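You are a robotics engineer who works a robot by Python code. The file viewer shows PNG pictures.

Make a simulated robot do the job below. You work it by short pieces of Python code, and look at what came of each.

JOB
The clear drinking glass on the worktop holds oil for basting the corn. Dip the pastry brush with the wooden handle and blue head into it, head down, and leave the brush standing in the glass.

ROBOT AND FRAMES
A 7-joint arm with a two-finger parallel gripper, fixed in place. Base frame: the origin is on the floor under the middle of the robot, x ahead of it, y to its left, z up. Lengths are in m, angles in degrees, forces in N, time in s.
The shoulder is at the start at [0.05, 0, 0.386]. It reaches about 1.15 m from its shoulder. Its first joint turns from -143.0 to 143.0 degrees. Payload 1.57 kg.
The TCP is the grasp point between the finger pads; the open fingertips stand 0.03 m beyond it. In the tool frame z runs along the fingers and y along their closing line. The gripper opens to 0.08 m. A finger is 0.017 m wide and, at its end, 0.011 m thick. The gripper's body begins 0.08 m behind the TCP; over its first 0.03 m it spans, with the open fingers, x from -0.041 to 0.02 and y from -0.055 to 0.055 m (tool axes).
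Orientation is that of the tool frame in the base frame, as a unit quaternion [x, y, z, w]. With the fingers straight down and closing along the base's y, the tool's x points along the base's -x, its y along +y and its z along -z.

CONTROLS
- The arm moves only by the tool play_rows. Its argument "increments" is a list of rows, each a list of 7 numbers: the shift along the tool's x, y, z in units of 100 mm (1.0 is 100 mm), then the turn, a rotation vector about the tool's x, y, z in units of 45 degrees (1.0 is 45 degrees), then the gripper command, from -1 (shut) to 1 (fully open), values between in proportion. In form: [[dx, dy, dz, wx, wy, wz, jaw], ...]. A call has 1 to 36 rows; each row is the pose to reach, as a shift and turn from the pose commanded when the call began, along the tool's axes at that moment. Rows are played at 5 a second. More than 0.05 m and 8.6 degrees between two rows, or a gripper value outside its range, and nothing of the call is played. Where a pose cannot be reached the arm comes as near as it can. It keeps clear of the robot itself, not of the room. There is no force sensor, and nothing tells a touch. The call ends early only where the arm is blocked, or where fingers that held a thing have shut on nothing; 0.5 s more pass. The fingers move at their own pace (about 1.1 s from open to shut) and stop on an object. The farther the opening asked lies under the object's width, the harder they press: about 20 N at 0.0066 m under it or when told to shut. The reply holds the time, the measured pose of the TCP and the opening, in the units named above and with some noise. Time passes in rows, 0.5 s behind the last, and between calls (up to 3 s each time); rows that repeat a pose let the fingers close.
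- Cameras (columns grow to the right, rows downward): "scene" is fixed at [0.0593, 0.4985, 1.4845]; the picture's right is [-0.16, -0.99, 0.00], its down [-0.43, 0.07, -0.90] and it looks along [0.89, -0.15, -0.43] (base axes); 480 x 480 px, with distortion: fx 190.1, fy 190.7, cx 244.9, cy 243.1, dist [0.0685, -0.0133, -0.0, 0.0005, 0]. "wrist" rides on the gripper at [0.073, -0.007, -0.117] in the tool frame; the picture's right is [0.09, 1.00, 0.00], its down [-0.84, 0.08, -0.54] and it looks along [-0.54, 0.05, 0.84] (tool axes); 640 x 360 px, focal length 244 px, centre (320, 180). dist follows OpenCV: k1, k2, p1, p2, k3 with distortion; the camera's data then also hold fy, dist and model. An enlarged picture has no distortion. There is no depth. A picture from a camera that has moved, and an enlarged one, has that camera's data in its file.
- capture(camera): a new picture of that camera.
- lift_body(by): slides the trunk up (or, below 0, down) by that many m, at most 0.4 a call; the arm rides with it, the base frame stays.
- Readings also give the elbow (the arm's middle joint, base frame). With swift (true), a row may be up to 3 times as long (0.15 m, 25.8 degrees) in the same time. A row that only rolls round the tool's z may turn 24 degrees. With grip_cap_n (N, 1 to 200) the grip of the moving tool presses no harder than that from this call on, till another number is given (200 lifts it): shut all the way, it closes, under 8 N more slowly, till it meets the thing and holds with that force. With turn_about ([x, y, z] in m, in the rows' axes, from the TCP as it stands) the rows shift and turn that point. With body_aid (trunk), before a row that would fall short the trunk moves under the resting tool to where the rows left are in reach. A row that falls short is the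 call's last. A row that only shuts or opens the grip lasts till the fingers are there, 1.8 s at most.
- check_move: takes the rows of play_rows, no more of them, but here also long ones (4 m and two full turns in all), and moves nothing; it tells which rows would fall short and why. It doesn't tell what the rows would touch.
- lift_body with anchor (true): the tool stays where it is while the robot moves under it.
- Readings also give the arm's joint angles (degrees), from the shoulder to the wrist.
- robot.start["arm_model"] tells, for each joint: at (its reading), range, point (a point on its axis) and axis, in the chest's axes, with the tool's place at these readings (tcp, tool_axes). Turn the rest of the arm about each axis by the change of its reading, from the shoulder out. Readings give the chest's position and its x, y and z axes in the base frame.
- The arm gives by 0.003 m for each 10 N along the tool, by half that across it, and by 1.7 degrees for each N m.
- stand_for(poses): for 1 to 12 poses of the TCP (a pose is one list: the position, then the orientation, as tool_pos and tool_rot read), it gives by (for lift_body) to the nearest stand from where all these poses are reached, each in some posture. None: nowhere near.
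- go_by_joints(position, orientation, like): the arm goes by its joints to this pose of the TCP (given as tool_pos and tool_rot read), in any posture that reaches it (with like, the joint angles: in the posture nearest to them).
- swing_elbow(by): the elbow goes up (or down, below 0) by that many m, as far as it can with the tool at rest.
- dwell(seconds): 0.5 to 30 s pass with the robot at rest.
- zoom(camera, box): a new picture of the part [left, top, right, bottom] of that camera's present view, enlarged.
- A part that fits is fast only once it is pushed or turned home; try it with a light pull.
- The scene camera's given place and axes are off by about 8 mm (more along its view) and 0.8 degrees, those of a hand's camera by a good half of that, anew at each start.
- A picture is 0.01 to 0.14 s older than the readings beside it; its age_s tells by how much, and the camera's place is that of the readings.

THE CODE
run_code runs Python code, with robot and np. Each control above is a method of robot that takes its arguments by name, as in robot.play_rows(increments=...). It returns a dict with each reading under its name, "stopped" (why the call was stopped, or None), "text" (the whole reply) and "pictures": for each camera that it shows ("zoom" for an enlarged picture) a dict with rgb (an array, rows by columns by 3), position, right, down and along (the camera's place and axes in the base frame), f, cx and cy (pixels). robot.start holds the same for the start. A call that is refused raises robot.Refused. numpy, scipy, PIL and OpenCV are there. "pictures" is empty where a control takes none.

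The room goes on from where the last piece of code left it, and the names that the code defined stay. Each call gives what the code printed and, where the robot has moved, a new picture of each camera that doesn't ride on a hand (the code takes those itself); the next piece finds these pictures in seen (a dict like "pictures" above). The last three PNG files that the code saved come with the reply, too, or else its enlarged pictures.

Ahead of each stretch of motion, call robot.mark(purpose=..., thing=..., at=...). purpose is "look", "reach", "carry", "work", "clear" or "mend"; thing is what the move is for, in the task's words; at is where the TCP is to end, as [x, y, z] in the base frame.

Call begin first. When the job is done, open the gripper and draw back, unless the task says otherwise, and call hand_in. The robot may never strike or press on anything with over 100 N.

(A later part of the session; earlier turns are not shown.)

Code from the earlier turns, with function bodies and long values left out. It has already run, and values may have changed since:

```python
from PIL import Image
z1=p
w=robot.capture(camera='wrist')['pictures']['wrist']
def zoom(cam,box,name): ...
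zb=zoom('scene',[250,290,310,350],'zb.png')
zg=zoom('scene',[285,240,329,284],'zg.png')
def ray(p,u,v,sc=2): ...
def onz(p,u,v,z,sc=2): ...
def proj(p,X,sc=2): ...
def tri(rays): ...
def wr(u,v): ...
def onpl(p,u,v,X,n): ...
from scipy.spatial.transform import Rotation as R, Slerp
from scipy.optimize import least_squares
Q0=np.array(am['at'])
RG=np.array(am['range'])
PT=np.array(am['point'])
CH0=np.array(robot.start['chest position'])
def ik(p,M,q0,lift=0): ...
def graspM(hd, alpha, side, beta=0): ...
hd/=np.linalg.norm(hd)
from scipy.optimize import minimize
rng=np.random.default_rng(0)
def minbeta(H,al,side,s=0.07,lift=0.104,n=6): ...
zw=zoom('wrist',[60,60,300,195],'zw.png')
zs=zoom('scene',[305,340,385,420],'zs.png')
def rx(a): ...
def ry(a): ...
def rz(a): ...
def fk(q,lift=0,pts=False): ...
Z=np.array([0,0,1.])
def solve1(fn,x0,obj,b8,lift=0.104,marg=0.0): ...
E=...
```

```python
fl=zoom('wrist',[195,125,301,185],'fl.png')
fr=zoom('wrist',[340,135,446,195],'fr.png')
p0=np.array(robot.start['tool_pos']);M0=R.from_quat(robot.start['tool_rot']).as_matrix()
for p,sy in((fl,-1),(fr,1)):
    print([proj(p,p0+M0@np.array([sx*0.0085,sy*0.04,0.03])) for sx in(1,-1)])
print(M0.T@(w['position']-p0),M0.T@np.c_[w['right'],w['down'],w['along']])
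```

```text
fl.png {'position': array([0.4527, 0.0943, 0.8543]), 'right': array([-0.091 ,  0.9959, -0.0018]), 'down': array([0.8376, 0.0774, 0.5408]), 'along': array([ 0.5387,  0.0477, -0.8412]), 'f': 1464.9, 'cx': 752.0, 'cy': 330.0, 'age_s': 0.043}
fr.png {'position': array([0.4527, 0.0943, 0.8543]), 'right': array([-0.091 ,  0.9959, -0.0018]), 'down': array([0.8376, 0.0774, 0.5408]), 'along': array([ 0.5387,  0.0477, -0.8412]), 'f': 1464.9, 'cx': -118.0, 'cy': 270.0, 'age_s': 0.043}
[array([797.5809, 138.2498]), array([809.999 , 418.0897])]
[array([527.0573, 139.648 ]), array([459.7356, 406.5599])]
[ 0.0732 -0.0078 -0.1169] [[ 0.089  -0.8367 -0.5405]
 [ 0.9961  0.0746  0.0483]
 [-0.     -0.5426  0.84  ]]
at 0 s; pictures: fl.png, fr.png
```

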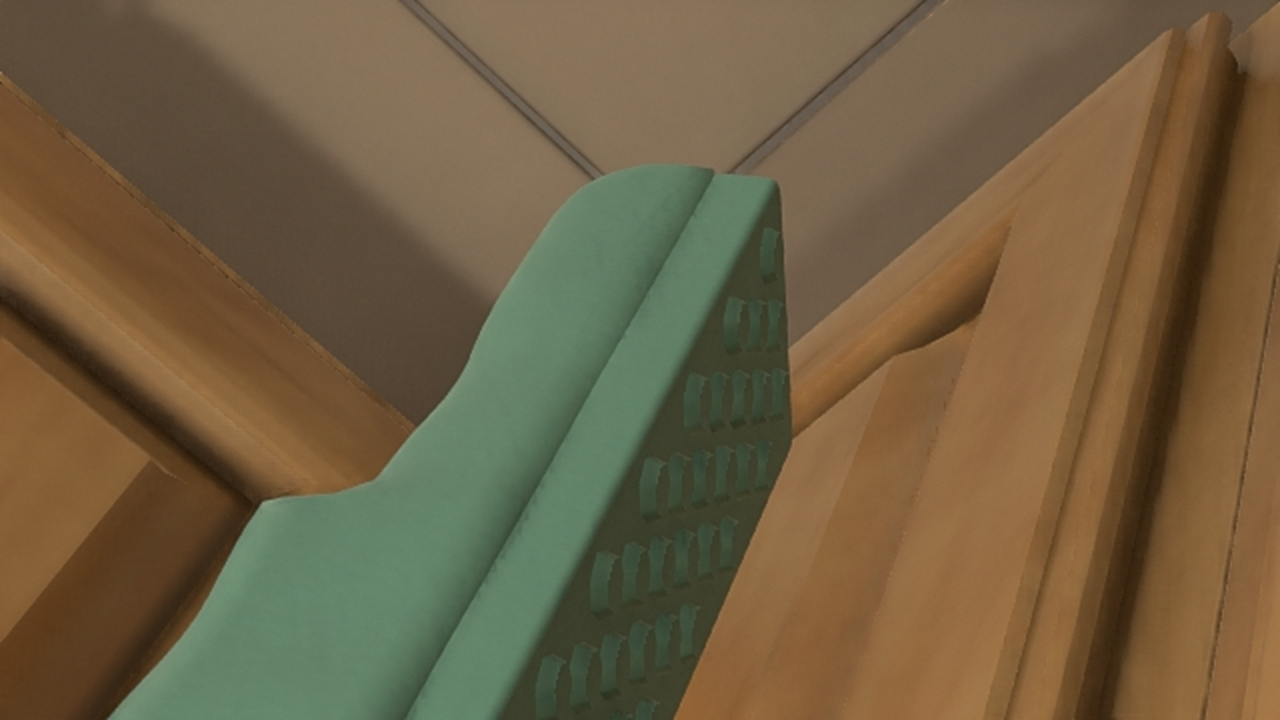

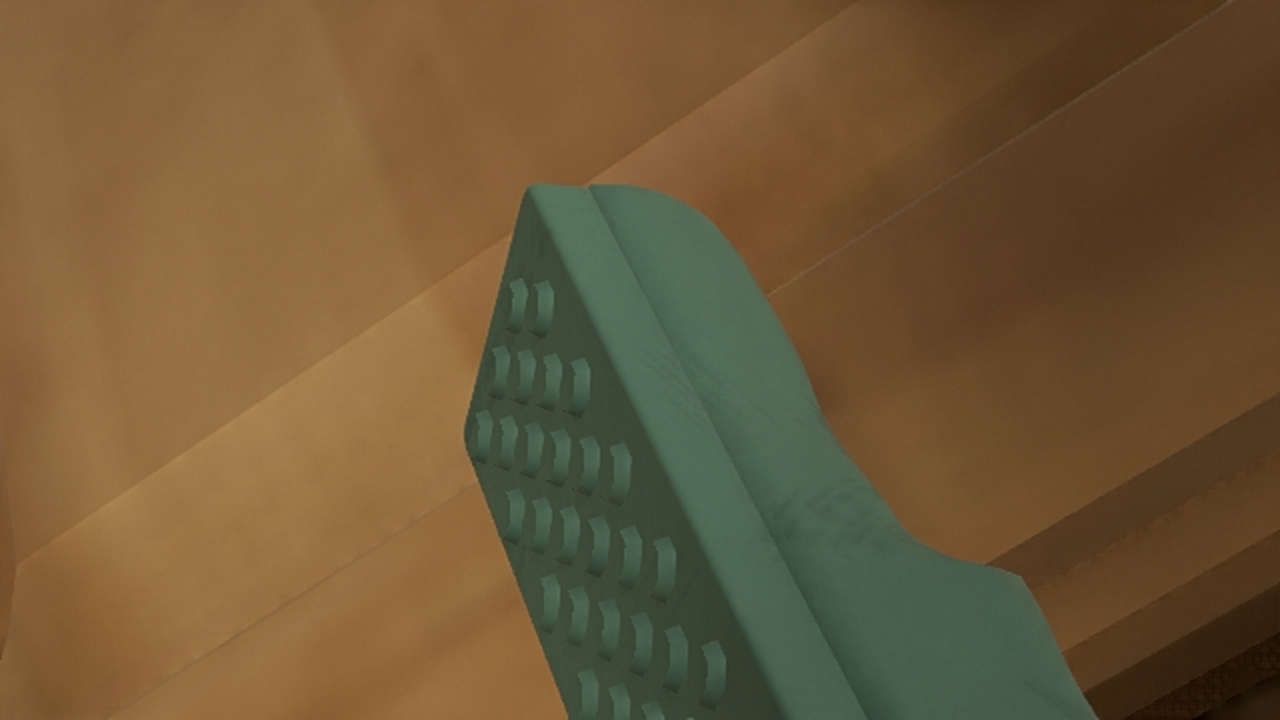

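```python
from scipy.interpolate import CubicSpline
from scipy.spatial.transform import RotationSpline
import itertools
nL=np.array([0.711,0.703,0]);nL/=np.linalg.norm(nL)
cmd={'p':p0.copy(),'M':M0.copy(),'j':1.0};last=robot.start
def path(wps,n,ts=None):
    W=[(cmd['p'],cmd['M'],cmd['j'])]+wps
    if ts is None:
        d=[np.linalg.norm(b[0]-a[0])+0.15*R.from_matrix(a[1].T@b[1]).magnitude()+1e-6 for a,b in zip(W,W[1:])]
        ts=np.r_[0,np.cumsum(d)]/np.sum(d)
    u=np.arange(1,n+1)/n;s=0.5-0.5*np.cos(np.pi*u)
    P=CubicSpline(ts,[a[0] for a in W],bc_type='natural')(s)
    rv=CubicSpline(ts,[R.from_matrix(cmd['M'].T@a[1]).as_rotvec() for a in W],bc_type='natural')(s)
    J=np.interp(s,ts,[a[2] for a in W])
    return [(p,cmd['M']@R.from_rotvec(r).as_matrix(),j) for p,r,j in zip(P,rv,J)]
def rows(pl):
    return [[float(v) for v in np.r_[cmd['M'].T@(p-cmd['p'])*10,np.degrees(R.from_matrix(cmd['M'].T@M).as_rotvec())/45,j]] for p,M,j in pl]
def play(pl,**k):
    global last
    last=robot.play_rows(increments=rows(pl),**k)
    cmd['p'],cmd['M'],cmd['j']=pl[-1][0].copy(),pl[-1][1].copy(),pl[-1][2]
    print(last['text']);print('stopped',last['stopped'],'err',np.array(last['tool_pos'])-cmd['p'],np.degrees((R.from_quat(last['tool_rot'])*R.from_matrix(cmd['M']).inv()).as_rotvec()))
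    return last
def box(a,b,c): return np.array(list(itertools.product(*[np.linspace(*x,3) for x in(a,b,c)])))
HAND=np.r_[box((-.0085,.0085),(-.052,.052),(-.08,.03)),box((-.041,.02),(-.055,.055),(-.11,-.08)),box((-.045,.045),(-.045,.045),(-.15,-.11)),box((.05,.105),(-.03,.02),(-.155,-.10))]
def dcounter(P,H,edge=0.515):
    a=edge-P@nL;b=P[:,2]-H
    return np.where((a>0)&(b>0),np.hypot(a,b),np.maximum(a,b))
def sim(pl,lift,H,every=2,q=None):
    q=np.array(last['joint angles'],float) if q is None else q
    for i,(p,M,j) in enumerate(pl):
        q,ep,er=ik(p,M,q,lift);P=fk(q,lift,True)[2]
        if i%every==0 or i==len(pl)-1: print(i,p.round(3),q.round(0),round(ep,1),round(er,1),'hand',dcounter(p+HAND@M.T,H).min().round(3),'arm',(dcounter(P[:-1],H).min()-0.06).round(3))
    return q
hA=rz(np.radians(50))@hd
MA=graspM(hA,45,1);pA=np.array([0.45,0.165,0.925])
Mm=M0@R.from_rotvec(R.from_matrix(M0.T@MA).as_rotvec()*0.3).as_matrix()
pl=path([(np.array([0.465,0.095,0.80]),Mm,1),(pA,MA,1)],26)
q=sim(pl,0,0.9)
print(robot.check_move(increments=rows(pl))['text'])
```

```text
0 [0.525 0.102 0.738] [-13.   7.   0.  11.  -1.  38.  12.] 0.0 0.0 hand 0.002 arm 0.009
2 [0.519 0.101 0.743] [-13.   7.  -0.  11.  -2.  39.   8.] 0.0 0.0 hand 0.005 arm 0.011
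4 [0.507 0.098 0.754] [-13.   6.  -1.  11.  -3.  39.   0.] 1.6 1.1 hand 0.013 arm 0.018
6 [0.491 0.096 0.77 ] [-14.   5.  -3.  12.  -5.  39. -11.] 3.5 2.3 hand 0.025 arm 0.029
8 [0.474 0.094 0.789] [-14.   4.  -5.  12.  -6.  39. -25.] 4.6 3.0 hand 0.043 arm 0.043
10 [0.459 0.097 0.81 ] [-13.   3.  -8.  12.  -7.  39. -42.] 4.1 2.7 hand 0.054 arm 0.055
12 [0.449 0.104 0.833] [-13.   2. -10.  12.  -8.  39. -61.] 1.8 1.2 hand 0.051 arm 0.066
14 [0.444 0.115 0.855] [-15.   2. -11.  12. -10.  38. -79.] 0.0 0.0 hand 0.05 arm 0.078
16 [0.444 0.128 0.876] [-19.   1. -11.  13. -13.  36. -96.] 0.0 0.0 hand 0.056 arm 0.092
18 [0.445 0.141 0.894] [ -23.   -0.  -10.   14.  -15.   34. -111.] 0.0 0.0 hand 0.043 arm 0.105
20 [0.447 0.152 0.909] [ -26.   -0.   -9.   14.  -16.   33. -123.] 0.0 0.0 hand 0.032 arm 0.116
22 [0.449 0.16  0.919] [ -28.   -1.   -8.   14.  -18.   32. -132.] 0.0 0.0 hand 0.025 arm 0.124
24 [0.45  0.164 0.924] [ -30.   -1.   -7.   14.  -18.   32. -137.] 0.0 0.0 hand 0.023 arm 0.129
25 [0.45  0.165 0.925] [ -30.   -1.   -7.   14.  -18.   31. -138.] 0.0 0.0 hand 0.023 arm 0.129
would fall short: row 5, 6, 7, 8, 9, 10, 11, 12, 13, 14, 15, 16, 17, 18, 19, 20, 21, 22, 23, 24 (row 5: joint 6 at its end (1 is at the shoulder); short by 0.004 m and 2.0 degrees; another posture of the arm reaches the last pose; with body_aid the robot looks for a place from which the rows are in reach)
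at 0 s; pictures: scene
```

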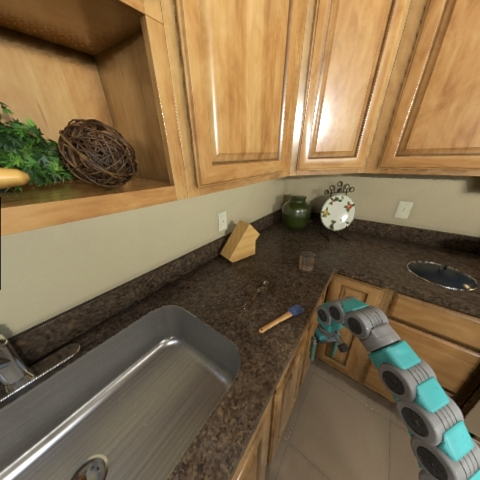

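```python
def jpath(qs,n,lift,jaw=None,ts=None):
    qa=np.array(last['joint angles'],float);W=[qa]+[np.array(x,float) for x in qs]
    ts=np.linspace(0,1,len(W)) if ts is None else ts
    u=np.arange(1,n+1)/n;s=0.5-0.5*np.cos(np.pi*u)
    pa,Ma=fk(qa,lift);dp=cmd['p']-pa;dr=R.from_matrix(cmd['M']@Ma.T).as_rotvec()
    out=[]
    for si,q in zip(s,CubicSpline(ts,W,bc_type='natural')(s)):
        p,M=fk(q,lift);out.append((p+dp*(1-si),R.from_rotvec(dr*(1-si)).as_matrix()@M,cmd['j'] if jaw is None else cmd['j']+(jaw-cmd['j'])*si))
    return out
qA=[-38,0.3,0,12.5,-20,34,-128]
pl=jpath([qA],22,0)
q=sim(pl,0,0.9)
print(pl[-1])
print(robot.check_move(increments=rows(pl))['text'])
CT=np.array([0.073,-0.0072,-0.117]);CR=M0.T@np.c_[w['right'],w['down'],w['along']]
def wcam(p,M):
    C=M@CR;return dict(position=p+M@CT,right=C[:,0],down=C[:,1],along=C[:,2],f=244.2,cx=320,cy=180)
H=0.88;E=onz(zb,150,672,H+.008);Hd=onz(zb,810,285,H+.008);G=onz(zg,460,628,H)
for dz in(0,0.1):print(proj(wcam(pl[-1][0]+Z*dz,pl[-1][1]),[E,Hd,G],1))
```

```text
0 [0.525 0.103 0.738] [-13.   7.   0.  11.  -1.  38.  12.] 0.0 0.0 hand 0.001 arm 0.009
2 [0.523 0.107 0.744] [-14.   7.   0.  11.  -2.  38.   6.] 0.0 0.0 hand 0.003 arm 0.009
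4 [0.519 0.114 0.755] [-16.   6.   0.  11.  -3.  38.  -5.] 0.0 0.0 hand 0.007 arm 0.011
6 [0.513 0.124 0.772] [-18.   5.  -0.  11.  -5.  37. -20.] 0.0 0.0 hand 0.018 arm 0.017
8 [0.505 0.136 0.793] [-21.   5.  -0.  12.  -7.  37. -39.] 0.0 0.0 hand 0.018 arm 0.029
10 [0.494 0.147 0.816] [-24.   4.  -0.  12.  -9.  36. -58.] 0.0 0.0 hand 0.012 arm 0.046
12 [0.483 0.157 0.839] [-28.   3.  -0.  12. -12.  36. -78.] 0.0 0.0 hand 0.009 arm 0.067
14 [0.472 0.164 0.862] [-31.   2.  -0.  12. -14.  35. -96.] 0.0 0.0 hand 0.005 arm 0.087
16 [0.462 0.17  0.88 ] [ -34.    1.   -0.   12.  -17.   34. -111.] 0.0 0.0 hand 0.008 arm 0.105
18 [0.454 0.173 0.894] [ -36.    1.   -0.   12.  -18.   34. -122.] 0.0 0.0 hand 0.01 arm 0.118
20 [0.45  0.175 0.901] [ -37.    0.   -0.   12.  -19.   34. -128.] 0.0 0.0 hand 0.012 arm 0.125
21 [0.45  0.175 0.902] [ -37.    0.   -0.   12.  -19.   34. -128.] 0.0 0.0 hand 0.013 arm 0.126
(array([0.45  , 0.1748, 0.902 ]), array([[ 0.7769, -0.3308,  0.5356],
       [-0.3882, -0.9215, -0.0061],
       [ 0.4956, -0.2032, -0.8444]]), 1.0)
every row is in reach
[[  51.1298  129.6194]
 [ 263.788  -101.1218]
 [ 398.4134 -678.1973]]
[[ 158.7523  144.768 ]
 [ 301.1866    6.353 ]
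 [ 382.1381 -325.2105]]
at 0 s; pictures: scene
```

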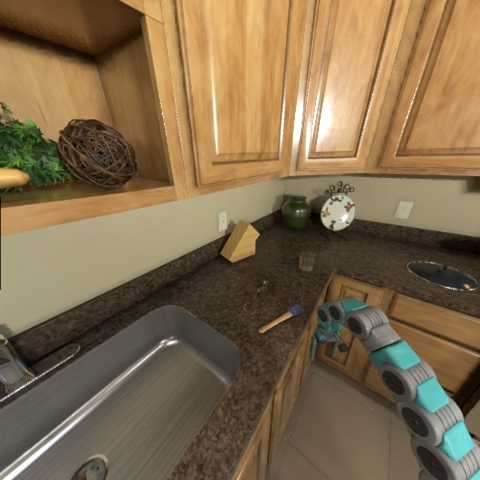

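```python
qA=[-34,0.0,0,12.5,-17,32.5,-132]
pl=jpath([[-16,3.6,0.3,12.1,-4,37,-22],qA],22,0,ts=[0,0.35,1])
q=sim(pl,0,0.9)
print(pl[-1])
print(robot.check_move(increments=rows(pl))['text'])
print(max(np.degrees(R.from_matrix(a[1].T@b[1]).magnitude()) for a,b in zip(pl,pl[1:])))
for dz in(0,0.1):print(proj(wcam(pl[-1][0]+Z*dz,pl[-1][1]),[E,Hd,G],1))
```

```text
0 [0.525 0.102 0.738] [-13.   7.   1.  11.  -1.  38.  12.] 0.0 0.0 hand 0.002 arm 0.01
2 [0.521 0.102 0.746] [-14.   7.   1.  11.  -2.  38.   8.] 0.0 0.0 hand 0.007 arm 0.015
4 [0.513 0.101 0.761] [-14.   6.   1.  11.  -2.  38.   2.] 0.0 0.0 hand 0.018 arm 0.026
6 [0.502 0.101 0.78 ] [-16.   5.   1.  12.  -4.  38.  -8.] 0.0 0.0 hand 0.034 arm 0.044
8 [0.491 0.104 0.803] [-18.   4.   1.  12.  -6.  37. -23.] 0.0 0.0 hand 0.055 arm 0.065
10 [0.483 0.112 0.826] [-21.   3.   1.  12.  -9.  36. -42.] 0.0 0.0 hand 0.06 arm 0.083
12 [0.477 0.124 0.85 ] [-26.   2.   1.  12. -12.  35. -64.] 0.0 0.0 hand 0.044 arm 0.099
14 [0.473 0.138 0.873] [-30.   1.   1.  12. -16.  34. -87.] 0.0 0.0 hand 0.025 arm 0.112
16 [0.469 0.152 0.894] [ -34.    0.    1.   12.  -19.   34. -107.] 0.0 0.0 hand 0.015 arm 0.124
18 [0.466 0.161 0.909] [ -37.    0.    1.   13.  -21.   33. -122.] 0.0 0.0 hand 0.011 arm 0.133
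20 [0.464 0.167 0.917] [ -39.   -0.    1.   13.  -22.   33. -129.] 0.0 0.0 hand 0.012 arm 0.138
21 [0.464 0.167 0.918] [ -39.   -0.    1.   13.  -22.   33. -130.] 0.0 0.0 hand 0.012 arm 0.139
(array([0.4637, 0.1672, 0.9183]), array([[ 0.7617, -0.2796,  0.5844],
       [-0.3742, -0.9263,  0.0446],
       [ 0.5289, -0.2527, -0.8102]]), 1.0)
every row is in reach
13.280433057560503
[[  90.1847  145.0814]
 [ 283.4627  -41.1091]
 [ 415.9323 -482.6789]]
[[ 179.059   157.846 ]
 [ 314.5004   39.162 ]
 [ 399.7497 -241.7739]]
at 0 s; pictures: scene
```

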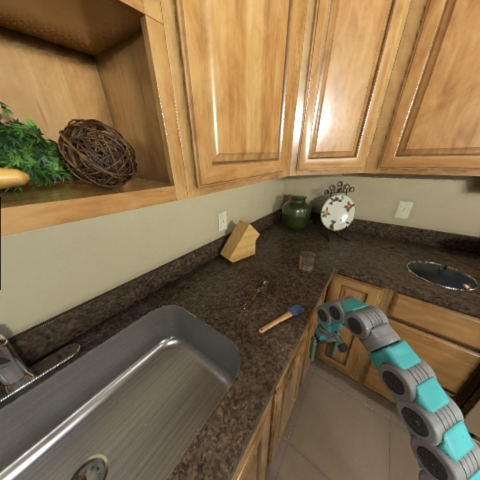

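```python
qA=[-32,-0.8,0,12.7,-17,32.7,-132]
pl=jpath([[-16,3.5,0.3,12.1,-4,37,-26],qA],36,0,ts=[0,0.35,1])
mx=max(np.degrees(R.from_matrix(a[1].T@b[1]).magnitude()) for a,b in zip(pl,pl[1:]))
cl=[dcounter(p+HAND@M.T,0.92).min() for p,M,j in pl]
ck=robot.check_move(increments=rows(pl))['text'];print(mx,np.round(cl,3),ck)
shots={}
def shot(name,save=True):
    r=robot.capture(camera='wrist');p=r['pictures']['wrist'];p['cmd']=(cmd['p'].copy(),cmd['M'].copy());p['read']=last;shots[name]=p
    if save: Image.fromarray(p['rgb']).resize((1280,720),Image.LANCZOS).save(name+'.png')
    return p
if mx<8.6 and min(cl[10:])>0.02 and 'every row' in ck:
    robot.mark(purpose='reach',thing='pastry brush',at=[float(v) for v in pl[-1][0]+Z*0.104])
    play(pl);shot('a0')
    last=robot.lift_body(by=0.104);print(last['text']);cmd['p']=cmd['p']+Z*0.104
    shot('a1')
```

```text
7.722813543840815 [0.002 0.002 0.004 0.005 0.007 0.01  0.014 0.018 0.022 0.027 0.033 0.04
 0.047 0.054 0.062 0.064 0.061 0.058 0.057 0.058 0.052 0.047 0.043 0.04
 0.037 0.035 0.034 0.033 0.033 0.032 0.032 0.031 0.031 0.031 0.031 0.031] every row is in reach
time_s: 8.2
tool_pos: [0.4526, 0.141, 0.9291]
tool_rot: [0.929, -0.195, 0.303, -0.08]
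opening: 0.0801
joint angles: [-37.5, -0.9, 1.6, 12.7, -22.8, 33.1, -129.9]
elbow: [0.1111, 0.0295, 1.0299]
joints allow a turn about the tool's z of: [210.0, -50.0]
trunk travel left (down, up): [-0.106, 0.104]
chest position: [0.0001, 0.001, 0.4712]
chest axes: [[1.0, 0.0, -0.0002], [0.0, 1.0, -0.0013], [0.0002, 0.0013, 1.0]]
stopped None err [-0.0014 -0.0021  0.0003] [ 0.0451  0.1853 -0.1856]
time_s: 9.9
tool_pos: [0.4533, 0.1419, 1.0328]
tool_rot: [0.929, -0.195, 0.303, -0.08]
opening: 0.0801
joint angles: [-38.5, -1.0, 1.9, 12.7, -23.9, 33.1, -129.4]
elbow: [0.1139, 0.0278, 1.1325]
trunk travel left (down, up): [-0.21, 0.0]
chest position: [-0.0001, 0.0021, 0.5741]
chest axes: [[1.0, 0.0, -0.0002], [0.0, 1.0, -0.0014], [0.0002, 0.0014, 1.0]]
at 10 s; pictures: scene, a0.png, a1.png
```

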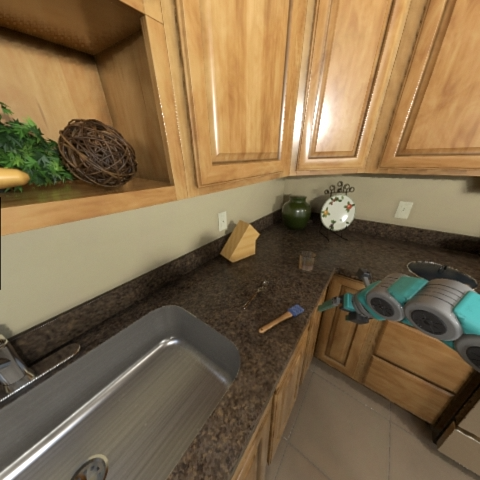

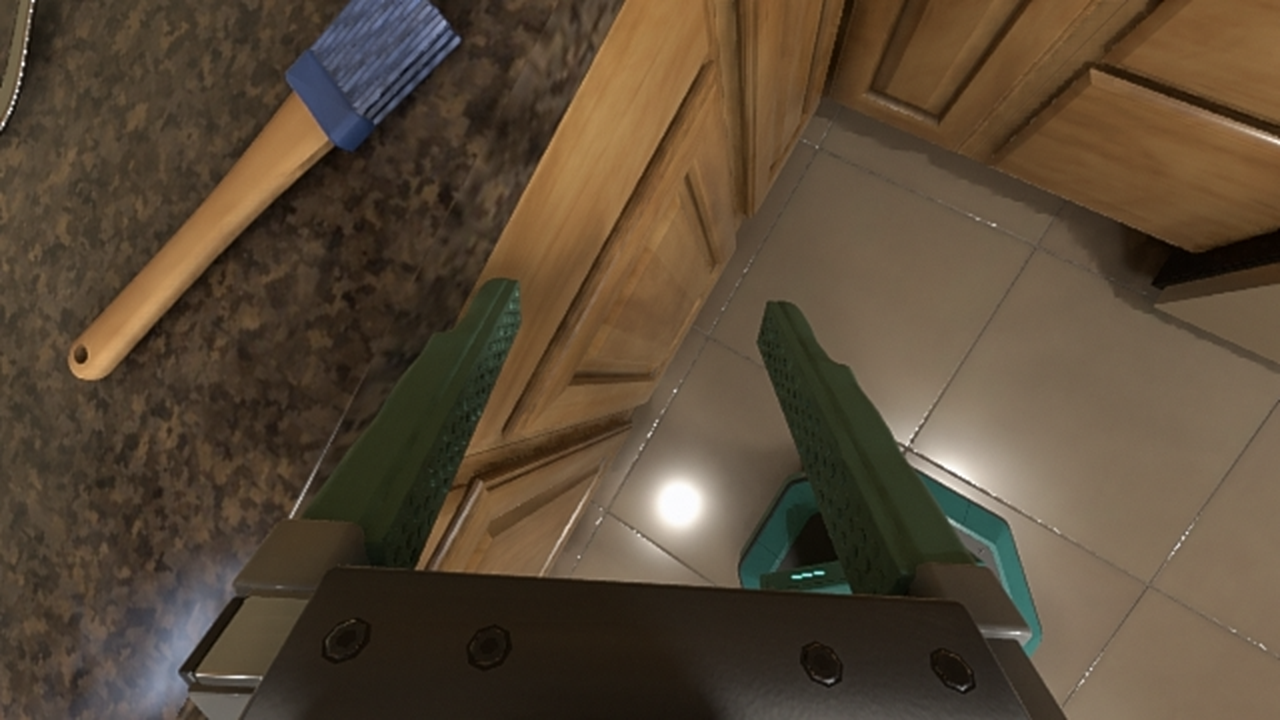

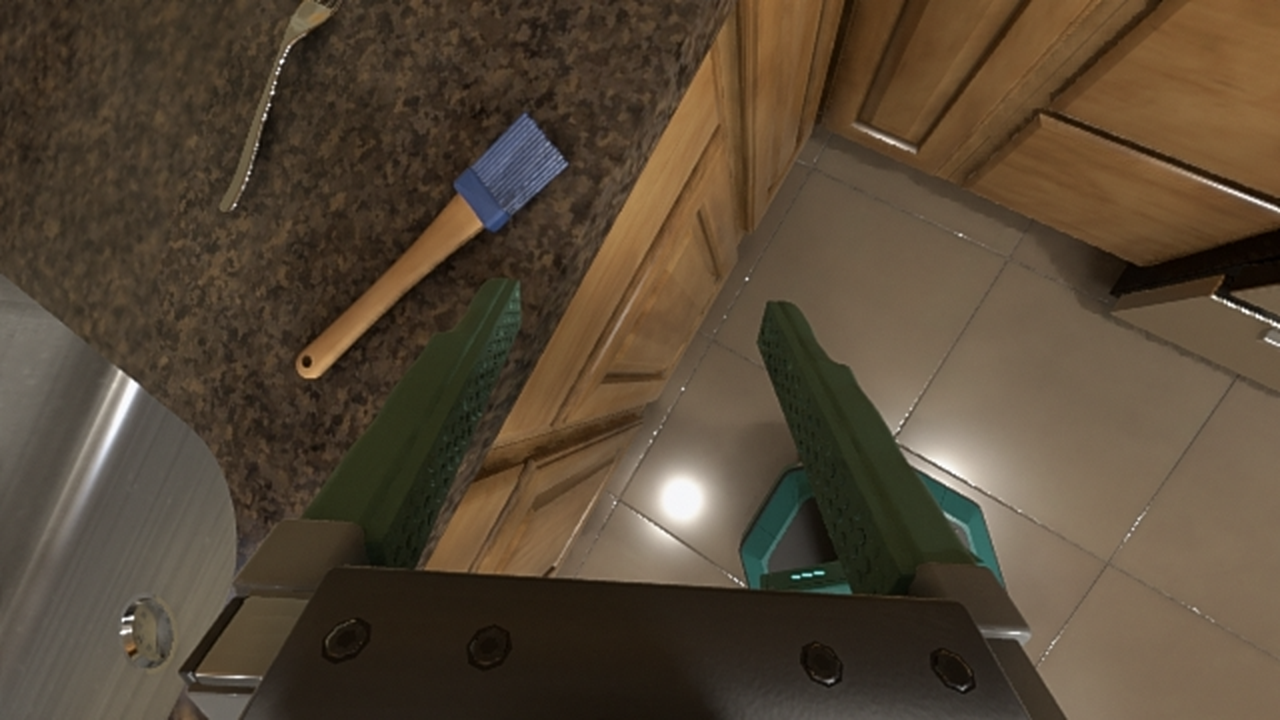

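```python
import cv2
a0,a1=shots['a0'],shots['a1']
for nm,u0,u1,us in(('hole',(80,354),(305,361),(184,634)),('tipR',(461,41),(568,163),(861,317))):
    print(nm,tri([ray(a0,*u0),ray(a1,*u1)]),tri([ray(a0,*u0),ray(a1,*u1),ray(zb,*us)]))
def ortho(p,H,x0=0.40,y0=0.10,n=700,res=0.0005):
    xs=x0+res*np.arange(n);ys=y0+res*np.arange(n)
    X=np.stack(list(np.meshgrid(xs,ys))+[np.full((n,n),H)],-1)
    uv=proj(p,X,1).astype(np.float32)
    return cv2.remap(p['rgb'],uv[...,0],uv[...,1],cv2.INTER_CUBIC),X
def matches(pa,pb,H,win=25,srch=30,thr=0.7,**k):
    A,X=ortho(pa,H,**k);B,_=ortho(pb,H,**k)
    def hp(I):
        g=np.log(cv2.cvtColor(I,cv2.COLOR_RGB2GRAY).astype(np.float32)+10);return cv2.GaussianBlur(g,(0,0),1.5)-cv2.GaussianBlur(g,(0,0),10)
    a,b=hp(A),hp(B);out=[];n=len(A);m=win+srch
    for i in range(m,n-m,25):
        for j in range(m,n-m,25):
            pa_=A[i-win:i+win+1,j-win:j+win+1]
            if pa_.sum(-1).min()==0 or pa_.max()>150: continue
            r=cv2.matchTemplate(b[i-m:i+m+1,j-m:j+m+1],a[i-win:i+win+1,j-win:j+win+1],cv2.TM_CCOEFF_NORMED)
            _,v,_,(x,y)=cv2.minMaxLoc(r)
            if v>thr and 0<x<2*srch and 0<y<2*srch:
                dx=x-srch+0.5*(r[y,x-1]-r[y,x+1])/(r[y,x-1]-2*v+r[y,x+1]);dy=y-srch+0.5*(r[y-1,x]-r[y+1,x])/(r[y-1,x]-2*v+r[y+1,x])
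                res=k.get('res',0.0005)
                out.append((proj(pa,X[i,j],1),proj(pb,X[i,j]+[dx*res,dy*res,0],1)))
    return out
def plane(pa,pb,H,**k):
    m=matches(pa,pb,H,**k);T=[tri([ray(pa,*u,1),ray(pb,*v,1)]) for u,v in m]
    P=np.array([t[0] for t in T]);print(len(P),'z pct',np.percentile(P[:,2],[10,25,50,75,90]),'res',np.median([t[1][0] for t in T]));return m,P
m01,P=plane(a0,a1,0.872);ms0,P=plane(a0,z1,0.872);ms1,P=plane(a1,z1,0.872)
zw1=zoom('wrist',[90,50,350,196],'zw1.png')
```

```text
hole (array([0.5145, 0.3684, 0.9199]), [0.0005074079857960125, 0.0005074079857956778]) (array([0.5144, 0.3645, 0.9238]), [0.002197234638856716, 0.0005474113807261359, 0.002723264393537252])
tipR (array([0.5792, 0.1789, 0.9123]), [0.0008542658559160626, 0.000854265855916041]) (array([0.5774, 0.1774, 0.9198]), [0.0040377268561271554, 0.0019506207054723198, 0.005792518553736168])
44 z pct [0.6656 0.8738 0.9122 0.9136 0.9155] res 0.00062602686525432
8 z pct [0.8598 0.8605 0.8631 0.872  0.8766] res 0.004566243549842341
18 z pct [0.8608 0.8647 0.8712 0.8723 0.8747] res 0.0035585880375477094
zw1.png {'position': array([0.4389, 0.1127, 1.1676]), 'right': array([-0.246 , -0.9444, -0.2181]), 'down': array([-0.9655,  0.2587, -0.031 ]), 'along': array([ 0.0858,  0.2029, -0.9755]), 'f': 601.0, 'cx': 566.2, 'cy': 320.3, 'age_s': 0.033}
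at 10 s; pictures: zw1.png
```

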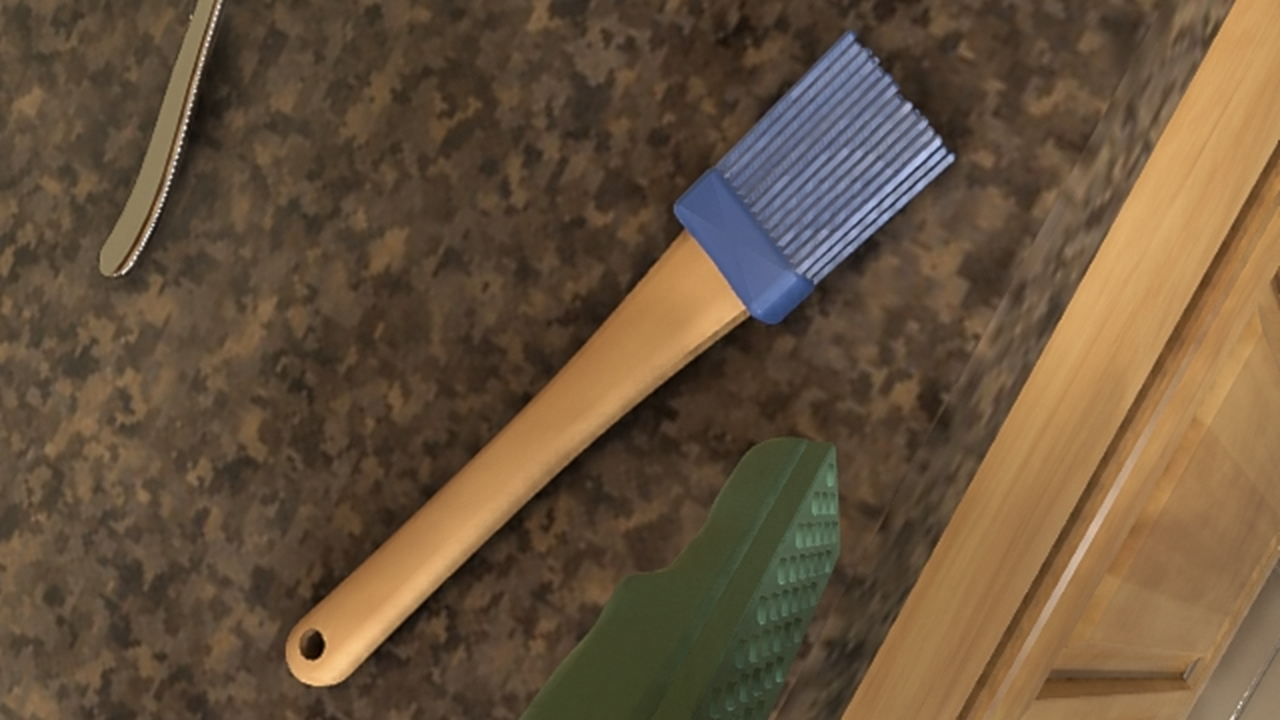

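```python
zq=robot.zoom(camera='scene',box=[235,285,315,365])['pictures']['zoom']
m01,P=plane(a0,a1,0.912,srch=12);m0z,P=plane(a0,zw1,0.912,srch=12);ms0,P=plane(a0,zq,0.912);ms1,P=plane(zw1,zq,0.912)
zf=zoom('scene',[310,255,390,335],'zf.png')
zt=zoom('scene',[260,340,400,480],'zt.png')
Image.fromarray(np.hstack([ortho(zw1,0.918)[0][::-1],ortho(zq,0.918)[0][::-1]])).save('o.png')
```

```text
132 z pct [0.9113 0.9115 0.9119 0.9126 0.9132] res 0.0005390696949027142
92 z pct [0.9119 0.9121 0.9125 0.9135 0.9141] res 0.0004512791587762568
176 z pct [0.9144 0.9146 0.9151 0.9153 0.9155] res 0.002364331568919969
116 z pct [0.9144 0.9147 0.915  0.9153 0.9156] res 0.0017041775396678719
zf.png {'position': array([0.0593, 0.4985, 1.4845]), 'right': array([-0.1627, -0.9867,  0.    ]), 'down': array([-0.4282,  0.0706, -0.9009]), 'along': array([ 0.8889, -0.1466, -0.4339]), 'f': 1166.7, 'cx': -385.9, 'cy': -70.3, 'age_s': 0.041}
zt.png {'position': array([0.0593, 0.4985, 1.4845]), 'right': array([-0.1627, -0.9867,  0.    ]), 'down': array([-0.4282,  0.0706, -0.9009]), 'along': array([ 0.8889, -0.1466, -0.4339]), 'f': 682.1, 'cx': -50.4, 'cy': -321.8, 'age_s': 0.041}
at 10 s; pictures: zf.png, zt.png, o.png
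```

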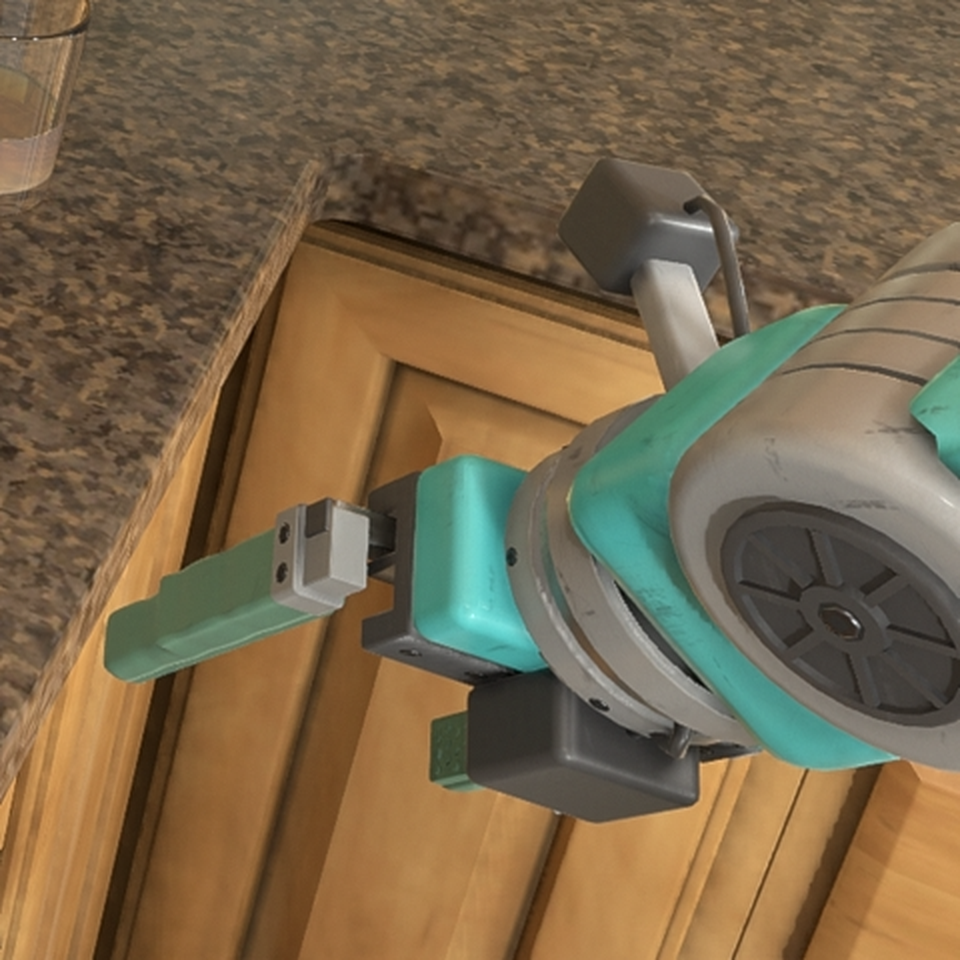

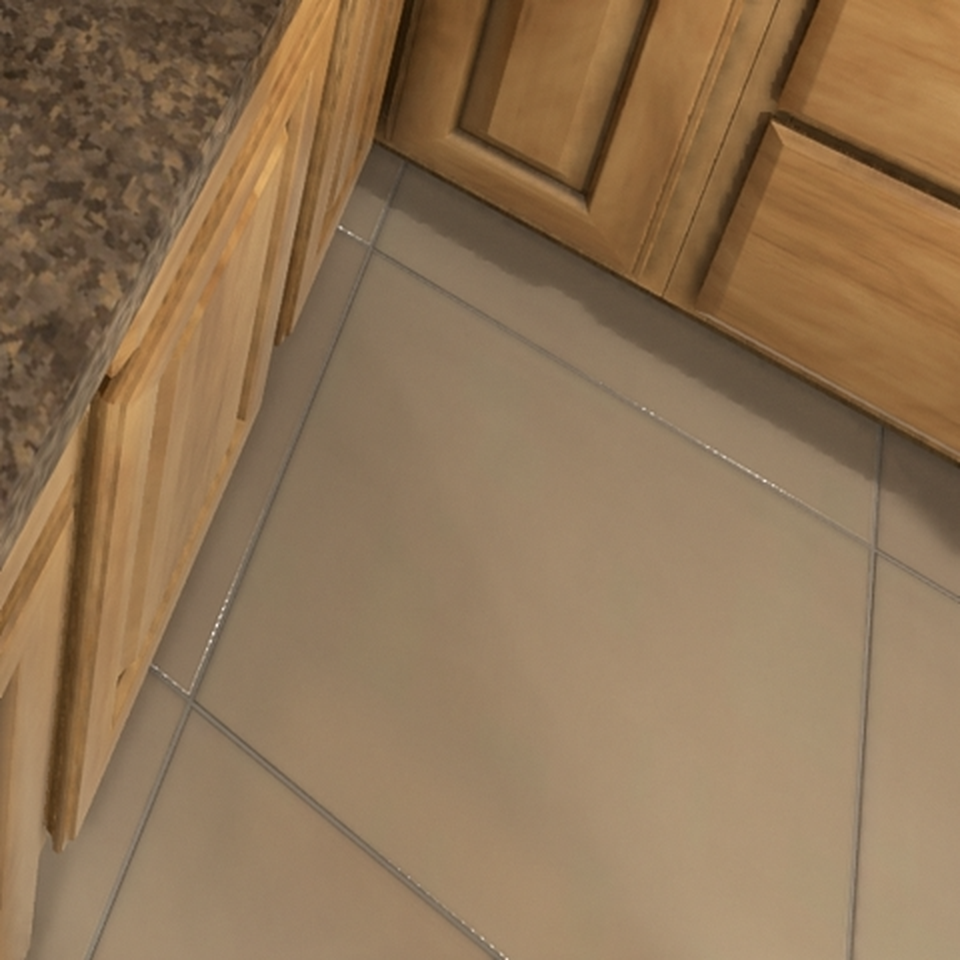

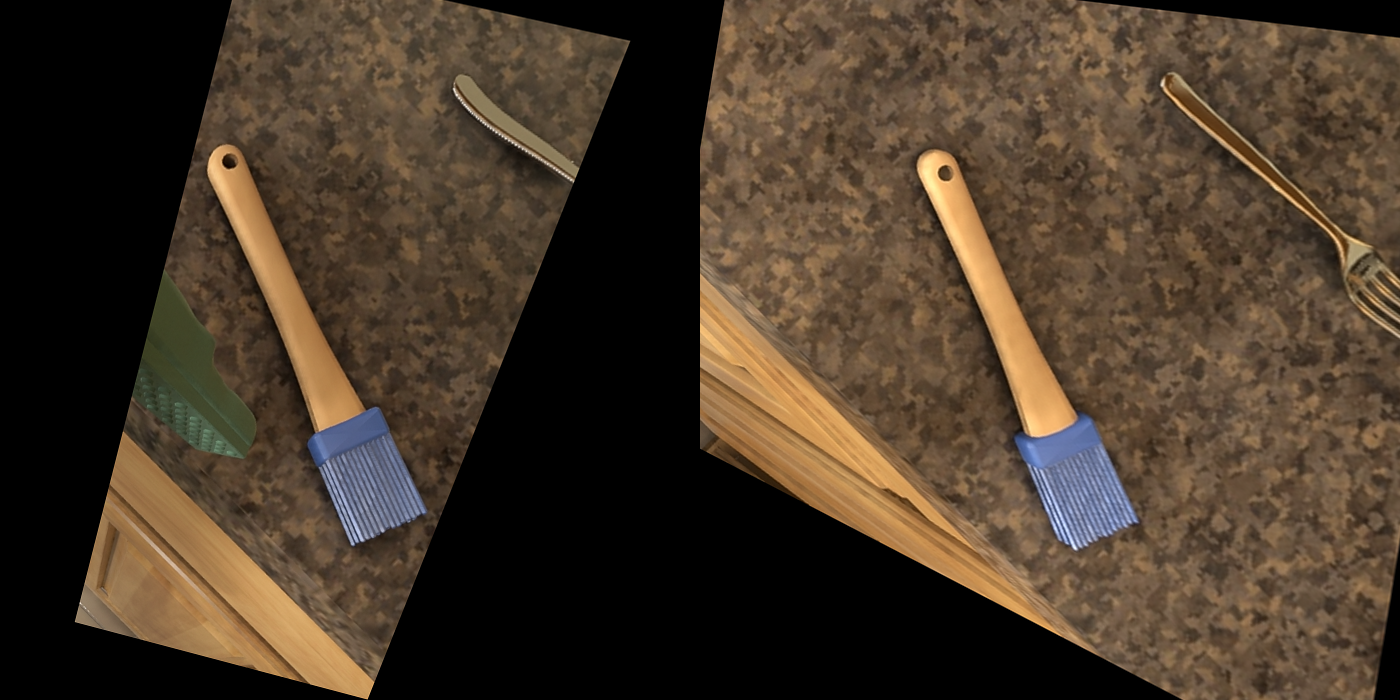

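```python
def corr(p,x,nz=None):
    q=dict(p);C=np.c_[p['right'],p['down'],p['along']];o=np.array(p['position'],float)
    if abs(o[2]-1.4845)<1e-3: dt,dr=x[0:3],x[3:6]
    else:
        dt,dr=x[6:9],x[9:12]
        if nz is not None: dt=dt+nz[:3];dr=dr+nz[3:]
    q['position']=o+C@dt;C=C@R.from_rotvec(dr).as_matrix()
    q['right'],q['down'],q['along']=C.T;return q
def onzv(p,uv,z):
    uv=np.asarray(uv);d=p['along']+np.outer((uv[:,0]-p['cx'])/p['f'],p['right'])+np.outer((uv[:,1]-p['cy'])/p['f'],p['down'])
    return p['position']+d*((z-p['position'][2])/d[:,2])[:,None]
T=lambda m:(np.array([a for a,b in m]),np.array([b for a,b in m]))
h2=lambda L:(np.array(L,float)+.5)/2-.5
pairs=[(a0,1,a1,2,*T(m01)),(a0,1,zw1,2,*T(m0z)),(a0,1,zq,None,*T(ms0)),(zw1,2,zq,None,*T(ms1))]
tS=h2([(370,246),(190,698),(875,550)])
floor=[(a0,1,zt,None,h2([(819,148),(707,337),(1037,246)]),tS),(a1,2,zt,None,h2([(813,168),(713,342),(1009,259)]),tS),(w,0,zt,None,h2([(1279-589,719-597),(1279-1007,719-639)]),tS[1:])]
def BA(nv):
    def f(x):
        nz=x[13:].reshape(-1,6);C=lambda p,i:corr(p,x,None if i is None else nz[i])
        r=[x[0:3]/[.005,.005,.009],x[3:6]/.008,x[6:9]/[.003,.003,.005],x[9:12]/.0045,(nz/([.0004]*3+[.001]*3)).ravel()]
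        for pa,i,pb,j,u,v in pairs:
            d=(onzv(C(pa,i),u,x[12])-onzv(C(pb,j),v,x[12]))[:,:2].ravel()/0.0004
            r.append(np.arcsinh(d)*min(1,np.sqrt(20/len(u))))
        for pa,i,pb,j,u,v in floor: r.append((onzv(C(pa,i),u,0)-onzv(C(pb,j),v,0))[:,:2].ravel()/0.004)
        for p,sy,uv in((fl,-1,[(780,178),(793,445)]),(fr,1,[(528,183),(463,440)])):
            r.append((np.array([proj(corr(p,x),p0+M0@np.array([sx*0.0083,sy*0.0403,0.03])) for sx in(1,-1)])-uv).ravel()/20)
        return np.concatenate(r)
    x0=np.zeros(13+6*nv);x0[12]=0.913
    r=least_squares(f,x0,x_scale=0.001);sd=np.sqrt(np.diag(np.linalg.inv(r.jac.T@r.jac)))
    print('cost',r.cost,'x',r.x[:13],'sd',sd[:13]);return r.x
xb=BA(3);H=xb[12]
cg=corr(zg,xb)
rim=[(330,290),(345,262),(400,238),(468,231),(560,247),(640,285),(677,335),(660,370),(600,387),(535,391),(440,375),(370,343)]
base=[(308,622),(325,652),(370,682),(420,698),(500,708),(560,698),(590,676)]
flo=[(314,588),(370,638),(440,660),(500,667),(560,660),(603,630)]
oil=[(328,505),(370,541),(450,564),(520,571),(590,560),(622,540),(440,424)]
def f(g):
    rr=lambda pts,z,r:np.linalg.norm(onzv(cg,h2(pts),z)[:,:2]-g[:2],axis=1)-r
    rad=lambda z:g[4]+(g[3]-g[4])*z/g[2]-0.002
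    return np.r_[rr(rim,H+g[2],g[3]),rr(base,H+0.001,g[4]),rr(flo,H+g[5],rad(g[5])),rr(oil,H+g[6],rad(g[6]))]*1000
r=least_squares(f,[0.86,0.03,0.08,0.038,0.035,0.01,0.035]);gl=r.x;print('glass x,y,h,rtop,rbase,floor,oil',gl,r.fun.round(1))
cb=corr(zb,xb);cw=corr(zw1,xb,xb[25:31]);c0=corr(a0,xb,xb[19:25])
print('hole',tri([ray(cw,311,644),ray(cb,184,634),ray(c0,80,354)]))
print('tipR',tri([ray(cw,952,157),ray(cb,860,317),ray(c0,459,41)]),'tipL',tri([ray(cw,850,34),ray(cb,757,236)]))
print('collar',tri([ray(cw,714,169),ray(cb,636,305)]),tri([ray(cw,774,322),ray(cb,695,438)]))
```

```text
cost 24.986860154609833 x [-0.0012  0.0025 -0.0111  0.0052 -0.      0.0007  0.0013 -0.0022  0.0006
 -0.0006 -0.0053  0.0013  0.9129] sd [0.0024 0.0021 0.003  0.0014 0.0029 0.002  0.0006 0.0006 0.0018 0.0014
 0.0012 0.0032 0.0019]
glass x,y,h,rtop,rbase,floor,oil [0.8647 0.033  0.0908 0.0397 0.0361 0.0116 0.0387] [ 0.1 -0.3 -0.4  0.8  0.  -0.7  0.2  1.1 -0.5 -0.2  0.  -0.1 -0.9  0.2
  0.5 -0.3 -0.   0.1 -0.6  0.6  0.3 -0.7 -0.2  0.6  0.9  1.   1.4 -1.3
 -1.3 -0.2  0.9 -0.9]
hole (array([0.5159, 0.3656, 0.9217]), [2.858491520674904e-05, 6.572529174588302e-05, 9.348464121988105e-05])
tipR (array([0.5778, 0.1768, 0.9197]), [0.0008629720934078558, 0.003438351820756302, 0.00259446270516936]) tipL (array([0.6103, 0.1916, 0.923 ]), [0.00010754271181023214, 0.00010754271181018232])
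collar (array([0.5925, 0.231 , 0.9229]), [3.0781699897239254e-05, 3.0781699897391164e-05]) (array([0.5571, 0.2291, 0.9144]), [0.00017484205614209765, 0.00017484205614220222])
at 10 s; pictures: none, as the robot has not moved
```

```python
hole=np.array([0.5159,0.3656,H]);hd=np.array([0.594-0.5159,0.184-0.3656,0]);hd/=np.linalg.norm(hd)
E=hole-hd*0.009;LB=0.207;G=np.array([gl[0],gl[1],H]);out=np.cross(Z,hd);print(hd,out)
rad=np.array([G[0]-0.05,G[1],0]);rad/=np.linalg.norm(rad)
for s_,dr in((0.085,0),(0.085,0.04),(0.085,0.07)):
  for al in(28,30,35,40,45):
    def fn(psi):
        M=graspM(rz(np.radians(psi))@hd,al,1);return E+hd*s_-out*dr+Z*0.006-M[:,2]*0.03,M
    x=solve1(fn,np.r_[-45,12,2,3,-40,35,-70,40],lambda x:x[7]**2/100,(0,90),marg=0.3)
    print(s_,dr,al,None if x is None else x.round(1))
for zt_,off in((0.10,-0.01),(0.07,0.0),(0.04,0.01),(0.015,0.015)):
  for lam in(10,20,30,40):
    def fn(dep):
        M=graspM(rad,90-dep,-1);l=np.radians(lam)
        return G+Z*zt_+rad*off+0.122*(-rad*np.sin(l)+Z*np.cos(l))-M[:,2]*0.03,M
    x=solve1(fn,np.r_[0,12,0,3,0,20,0,0],lambda x:-x[7]/10,(-60,90))
    print('  tip',zt_,'lean',lam,None if x is None else (x.round(1),round(x[7]+lam,1)))
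```

```text
[ 0.3951 -0.9186  0.    ] [ 0.9186  0.3951 -0.    ]
0.085 0 28 [ -48.9   10.1    1.1    4.1  -29.8   38.7 -134.7   51.6]
0.085 0 30 [ -51.2   10.3    1.3    4.2  -33.9   38.7 -130.4   47.3]
0.085 0 35 [ -56.2   10.7    1.8    4.6  -42.8   38.7 -122.3   39.2]
0.085 0 40 [ -60.3   11.1    2.3    5.   -50.4   38.7 -116.4   33.4]
0.085 0 45 [ -63.6   11.5    2.7    5.6  -57.    38.7 -111.7   29. ]
0.085 0.04 28 [ -46.8    8.1   -1.     6.6  -27.2   38.7 -125.4   45. ]
0.085 0.04 30 [ -48.1    8.2   -1.3    6.8  -29.8   38.7 -121.8   41.6]
0.085 0.04 35 [ -50.4    8.6   -1.9    7.3  -35.3   38.7 -114.8   35.2]
0.085 0.04 40 [ -51.8    8.9   -2.8    7.8  -39.7   38.7 -109.5   30.6]
0.085 0.04 45 [ -52.4    9.2   -3.8    8.4  -43.3   38.7 -105.3   27. ]
0.085 0.07 28 [ -43.3    6.7   -3.3    8.1  -22.6   38.7 -120.5   41.3]
0.085 0.07 30 [ -44.1    6.8   -3.8    8.3  -24.5   38.7 -117.4   38.4]
0.085 0.07 35 [ -45.5    7.1   -4.9    8.7  -28.7   38.7 -111.3   32.9]
0.085 0.07 40 [ -46.4    7.4   -6.1    9.2  -32.2   38.7 -106.6   28.8]
0.085 0.07 45 [ -46.8    7.6   -7.5    9.7  -35.2   38.7 -102.9   25.6]
  tip 0.1 lean 10 (array([-1.1, 15.3, -0.5, -3.6,  0.7, 24.2,  0.4, 14.1]), np.float64(24.1))
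  tip 0.1 lean 20 (array([-1.1, 14.8, -0.5, -3.8,  0.7, 26.2,  0.4, 17.9]), np.float64(37.9))
  tip 0.1 lean 30 (array([-2.3, 14.3,  0. , -3.9, -0. , 28.2, -0. , 21.9]), np.float64(51.9))
  tip 0.1 lean 40 (array([-1.3, 14. , -0.4, -4.1,  0.7, 30.1,  0.3, 26.1]), np.float64(66.1))
  tip 0.07 lean 10 (array([-2.3, 15.9,  0. , -3.8, -0. , 25. , -0. , 17.7]), np.float64(27.7))
  tip 0.07 lean 20 (array([-1.2, 15.3, -0.5, -3.9,  0.7, 27. ,  0.4, 21.5]), np.float64(41.5))
  tip 0.07 lean 30 (array([-1.3, 14.9, -0.4, -4. ,  0.6, 28.9,  0.3, 25.5]), np.float64(55.5))
  tip 0.07 lean 40 (array([-1.4, 14.7, -0.4, -4.2,  0.6, 30.8,  0.3, 29.6]), np.float64(69.6))
  tip 0.04 lean 10 (array([-2.3, 16.4,  0. , -3.9, -0. , 25.7, -0. , 21. ]), np.float64(31.0))
  tip 0.04 lean 20 (array([-2.3, 15.9, -0. , -4. ,  0. , 27.6,  0. , 24.8]), np.float64(44.8))
  tip 0.04 lean 30 (array([-1.4, 15.6, -0.4, -4.1,  0.6, 29.5,  0.3, 28.8]), np.float64(58.8))
  tip 0.04 lean 40 (array([-1.6, 15.3, -0.3, -4.3,  0.5, 31.4,  0.2, 32.9]), np.float64(72.9))
  tip 0.015 lean 10 (array([-2.3, 16.8, -0. , -4. ,  0. , 26.5,  0. , 24.1]), np.float64(34.1))
  tip 0.015 lean 20 (array([-1.4, 16.4, -0.4, -4.1,  0.5, 28.4,  0.3, 27.9]), np.float64(47.9))
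  tip 0.015 lean 30 (array([-2.3, 16. , -0. , -4.2,  0. , 30.2,  0. , 31.9]), np.float64(61.9))
  tip 0.015 lean 40 (array([-1.7, 15.8, -0.3, -4.4,  0.4, 32. ,  0.2, 36. ]), np.float64(76.0))
at 10 s; pictures: none, as the robot has not moved
```

```python
LIFT=0.104
PSI=36.;AL=40.
h1=rz(np.radians(PSI))@hd;v1=np.cross(Z,h1);Mg=graspM(h1,AL,1)
jaw=lambda o:o/0.04-1
def by_far(c,M,o): return c-M@np.array([-0.0085,-o/2,0.03])
c0_=E+hd*0.08+out*0.019
Mp=graspM(h1,44,1)
pre=(by_far(c0_+Z*0.025,Mp,0.056),Mp,jaw(0.056))
Mm=graspM(h1,45,1,5)
mid=((pre[0]+cmd['p'])/2+Z*0.015,R.from_matrix([cmd['M'],Mp]).mean().as_matrix(),0.7)
mid=(mid[0],R.from_rotvec(-v1*np.radians(2)).as_matrix()@mid[1],0.7)
pl=path([mid,pre],16)
Cc=E+hd*0.16
more=[(by_far(c0_+Z*0.0015,Mg,0.056),Mg,0.4)]
for t in(12,24,36):
    ht=rz(np.radians(t))@hd;o=0.056-0.026*t/36
    more.append((by_far(Cc-ht*0.08+np.cross(Z,ht)*0.009+Z*0.0015,Mg,o),Mg,jaw(o)))
q=sim(pl+more,LIFT,H)
print(robot.check_move(increments=rows(pl+more))['text'])
```

```text
0 [0.455 0.145 1.033] [ -39.   -1.    2.   13.  -24.   33. -129.] 0.0 0.0 hand 0.11 arm 0.231
2 [0.461 0.156 1.031] [ -38.   -0.    1.   12.  -24.   33. -128.] 0.0 0.0 hand 0.104 arm 0.221
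4 [0.472 0.177 1.027] [ -38.    1.   -1.   12.  -24.   33. -127.] 0.0 0.0 hand 0.096 arm 0.202
6 [0.487 0.204 1.019] [ -38.    3.   -3.   11.  -25.   34. -125.] 0.0 0.0 hand 0.08 arm 0.178
8 [0.503 0.233 1.006] [ -37.    5.   -5.    9.  -26.   35. -122.] 0.0 0.0 hand 0.065 arm 0.152
10 [0.517 0.259 0.989] [ -36.    7.   -7.    8.  -27.   36. -121.] 0.0 0.0 hand 0.047 arm 0.13
12 [0.528 0.279 0.975] [ -35.    9.   -8.    6.  -28.   37. -120.] 0.0 0.0 hand 0.033 arm 0.114
14 [0.534 0.29  0.966] [ -35.   10.   -9.    5.  -29.   38. -119.] 0.0 0.0 hand 0.026 arm 0.105
16 [0.536 0.29  0.943] [ -36.   10.   -8.    6.  -27.   37. -118.] 0.0 0.0 hand 0.001 arm 0.089
18 [0.502 0.278 0.943] [ -38.    7.   -8.    9.  -25.   36. -115.] 0.0 0.0 hand 0.001 arm 0.089
19 [0.493 0.269 0.943] [ -38.    6.   -8.   10.  -25.   36. -114.] 0.0 0.0 hand 0.001 arm 0.089
every row is in reach
at 10 s; pictures: scene
```

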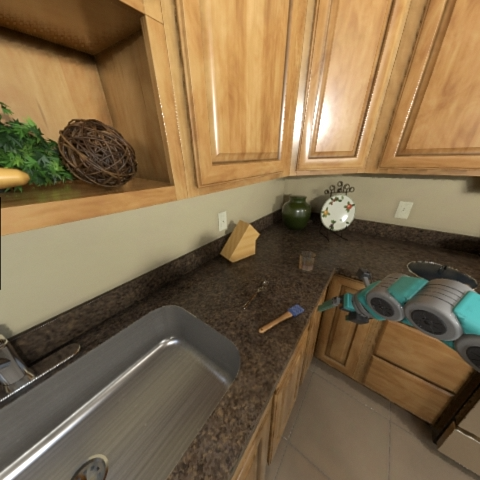

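```python
robot.mark(purpose='reach',thing='pastry brush',at=[float(v) for v in more[0][0]])
play(pl);a2=shot('a2')
zp=zoom('scene',[245,285,315,355],'zp.png')
print(fk(last['joint angles'],LIFT)[0],cmd['p'])
```

```text
time_s: 14.2
tool_pos: [0.5319, 0.2895, 0.9661]
tool_rot: [0.894, -0.246, 0.361, 0.099]
opening: 0.0579
joint angles: [-34.2, 9.5, -9.3, 5.4, -28.6, 37.8, -119.2]
elbow: [0.2143, 0.234, 1.0542]
joints allow a turn about the tool's z of: [290.0, -50.0]
trunk travel left (down, up): [-0.21, 0.0]
chest position: [0.0015, 0.0022, 0.5743]
chest axes: [[1.0, 0.0, -0.001], [0.0, 1.0, -0.0028], [0.001, 0.0028, 1.0]]
stopped None err [-0.0025 -0.0018  0.0007] [ 0.0456  0.0094 -0.0274]
zp.png {'position': array([0.0593, 0.4985, 1.4845]), 'right': array([-0.1627, -0.9867,  0.    ]), 'down': array([-0.4282,  0.0706, -0.9009]), 'along': array([ 0.8889, -0.1466, -0.4339]), 'f': 1319.8, 'cx': -0.7, 'cy': -282.4, 'age_s': 0.032}
[0.5327 0.2866 0.9676] [0.5344 0.2913 0.9654]
at 14 s; pictures: scene, a2.png, zp.png
```

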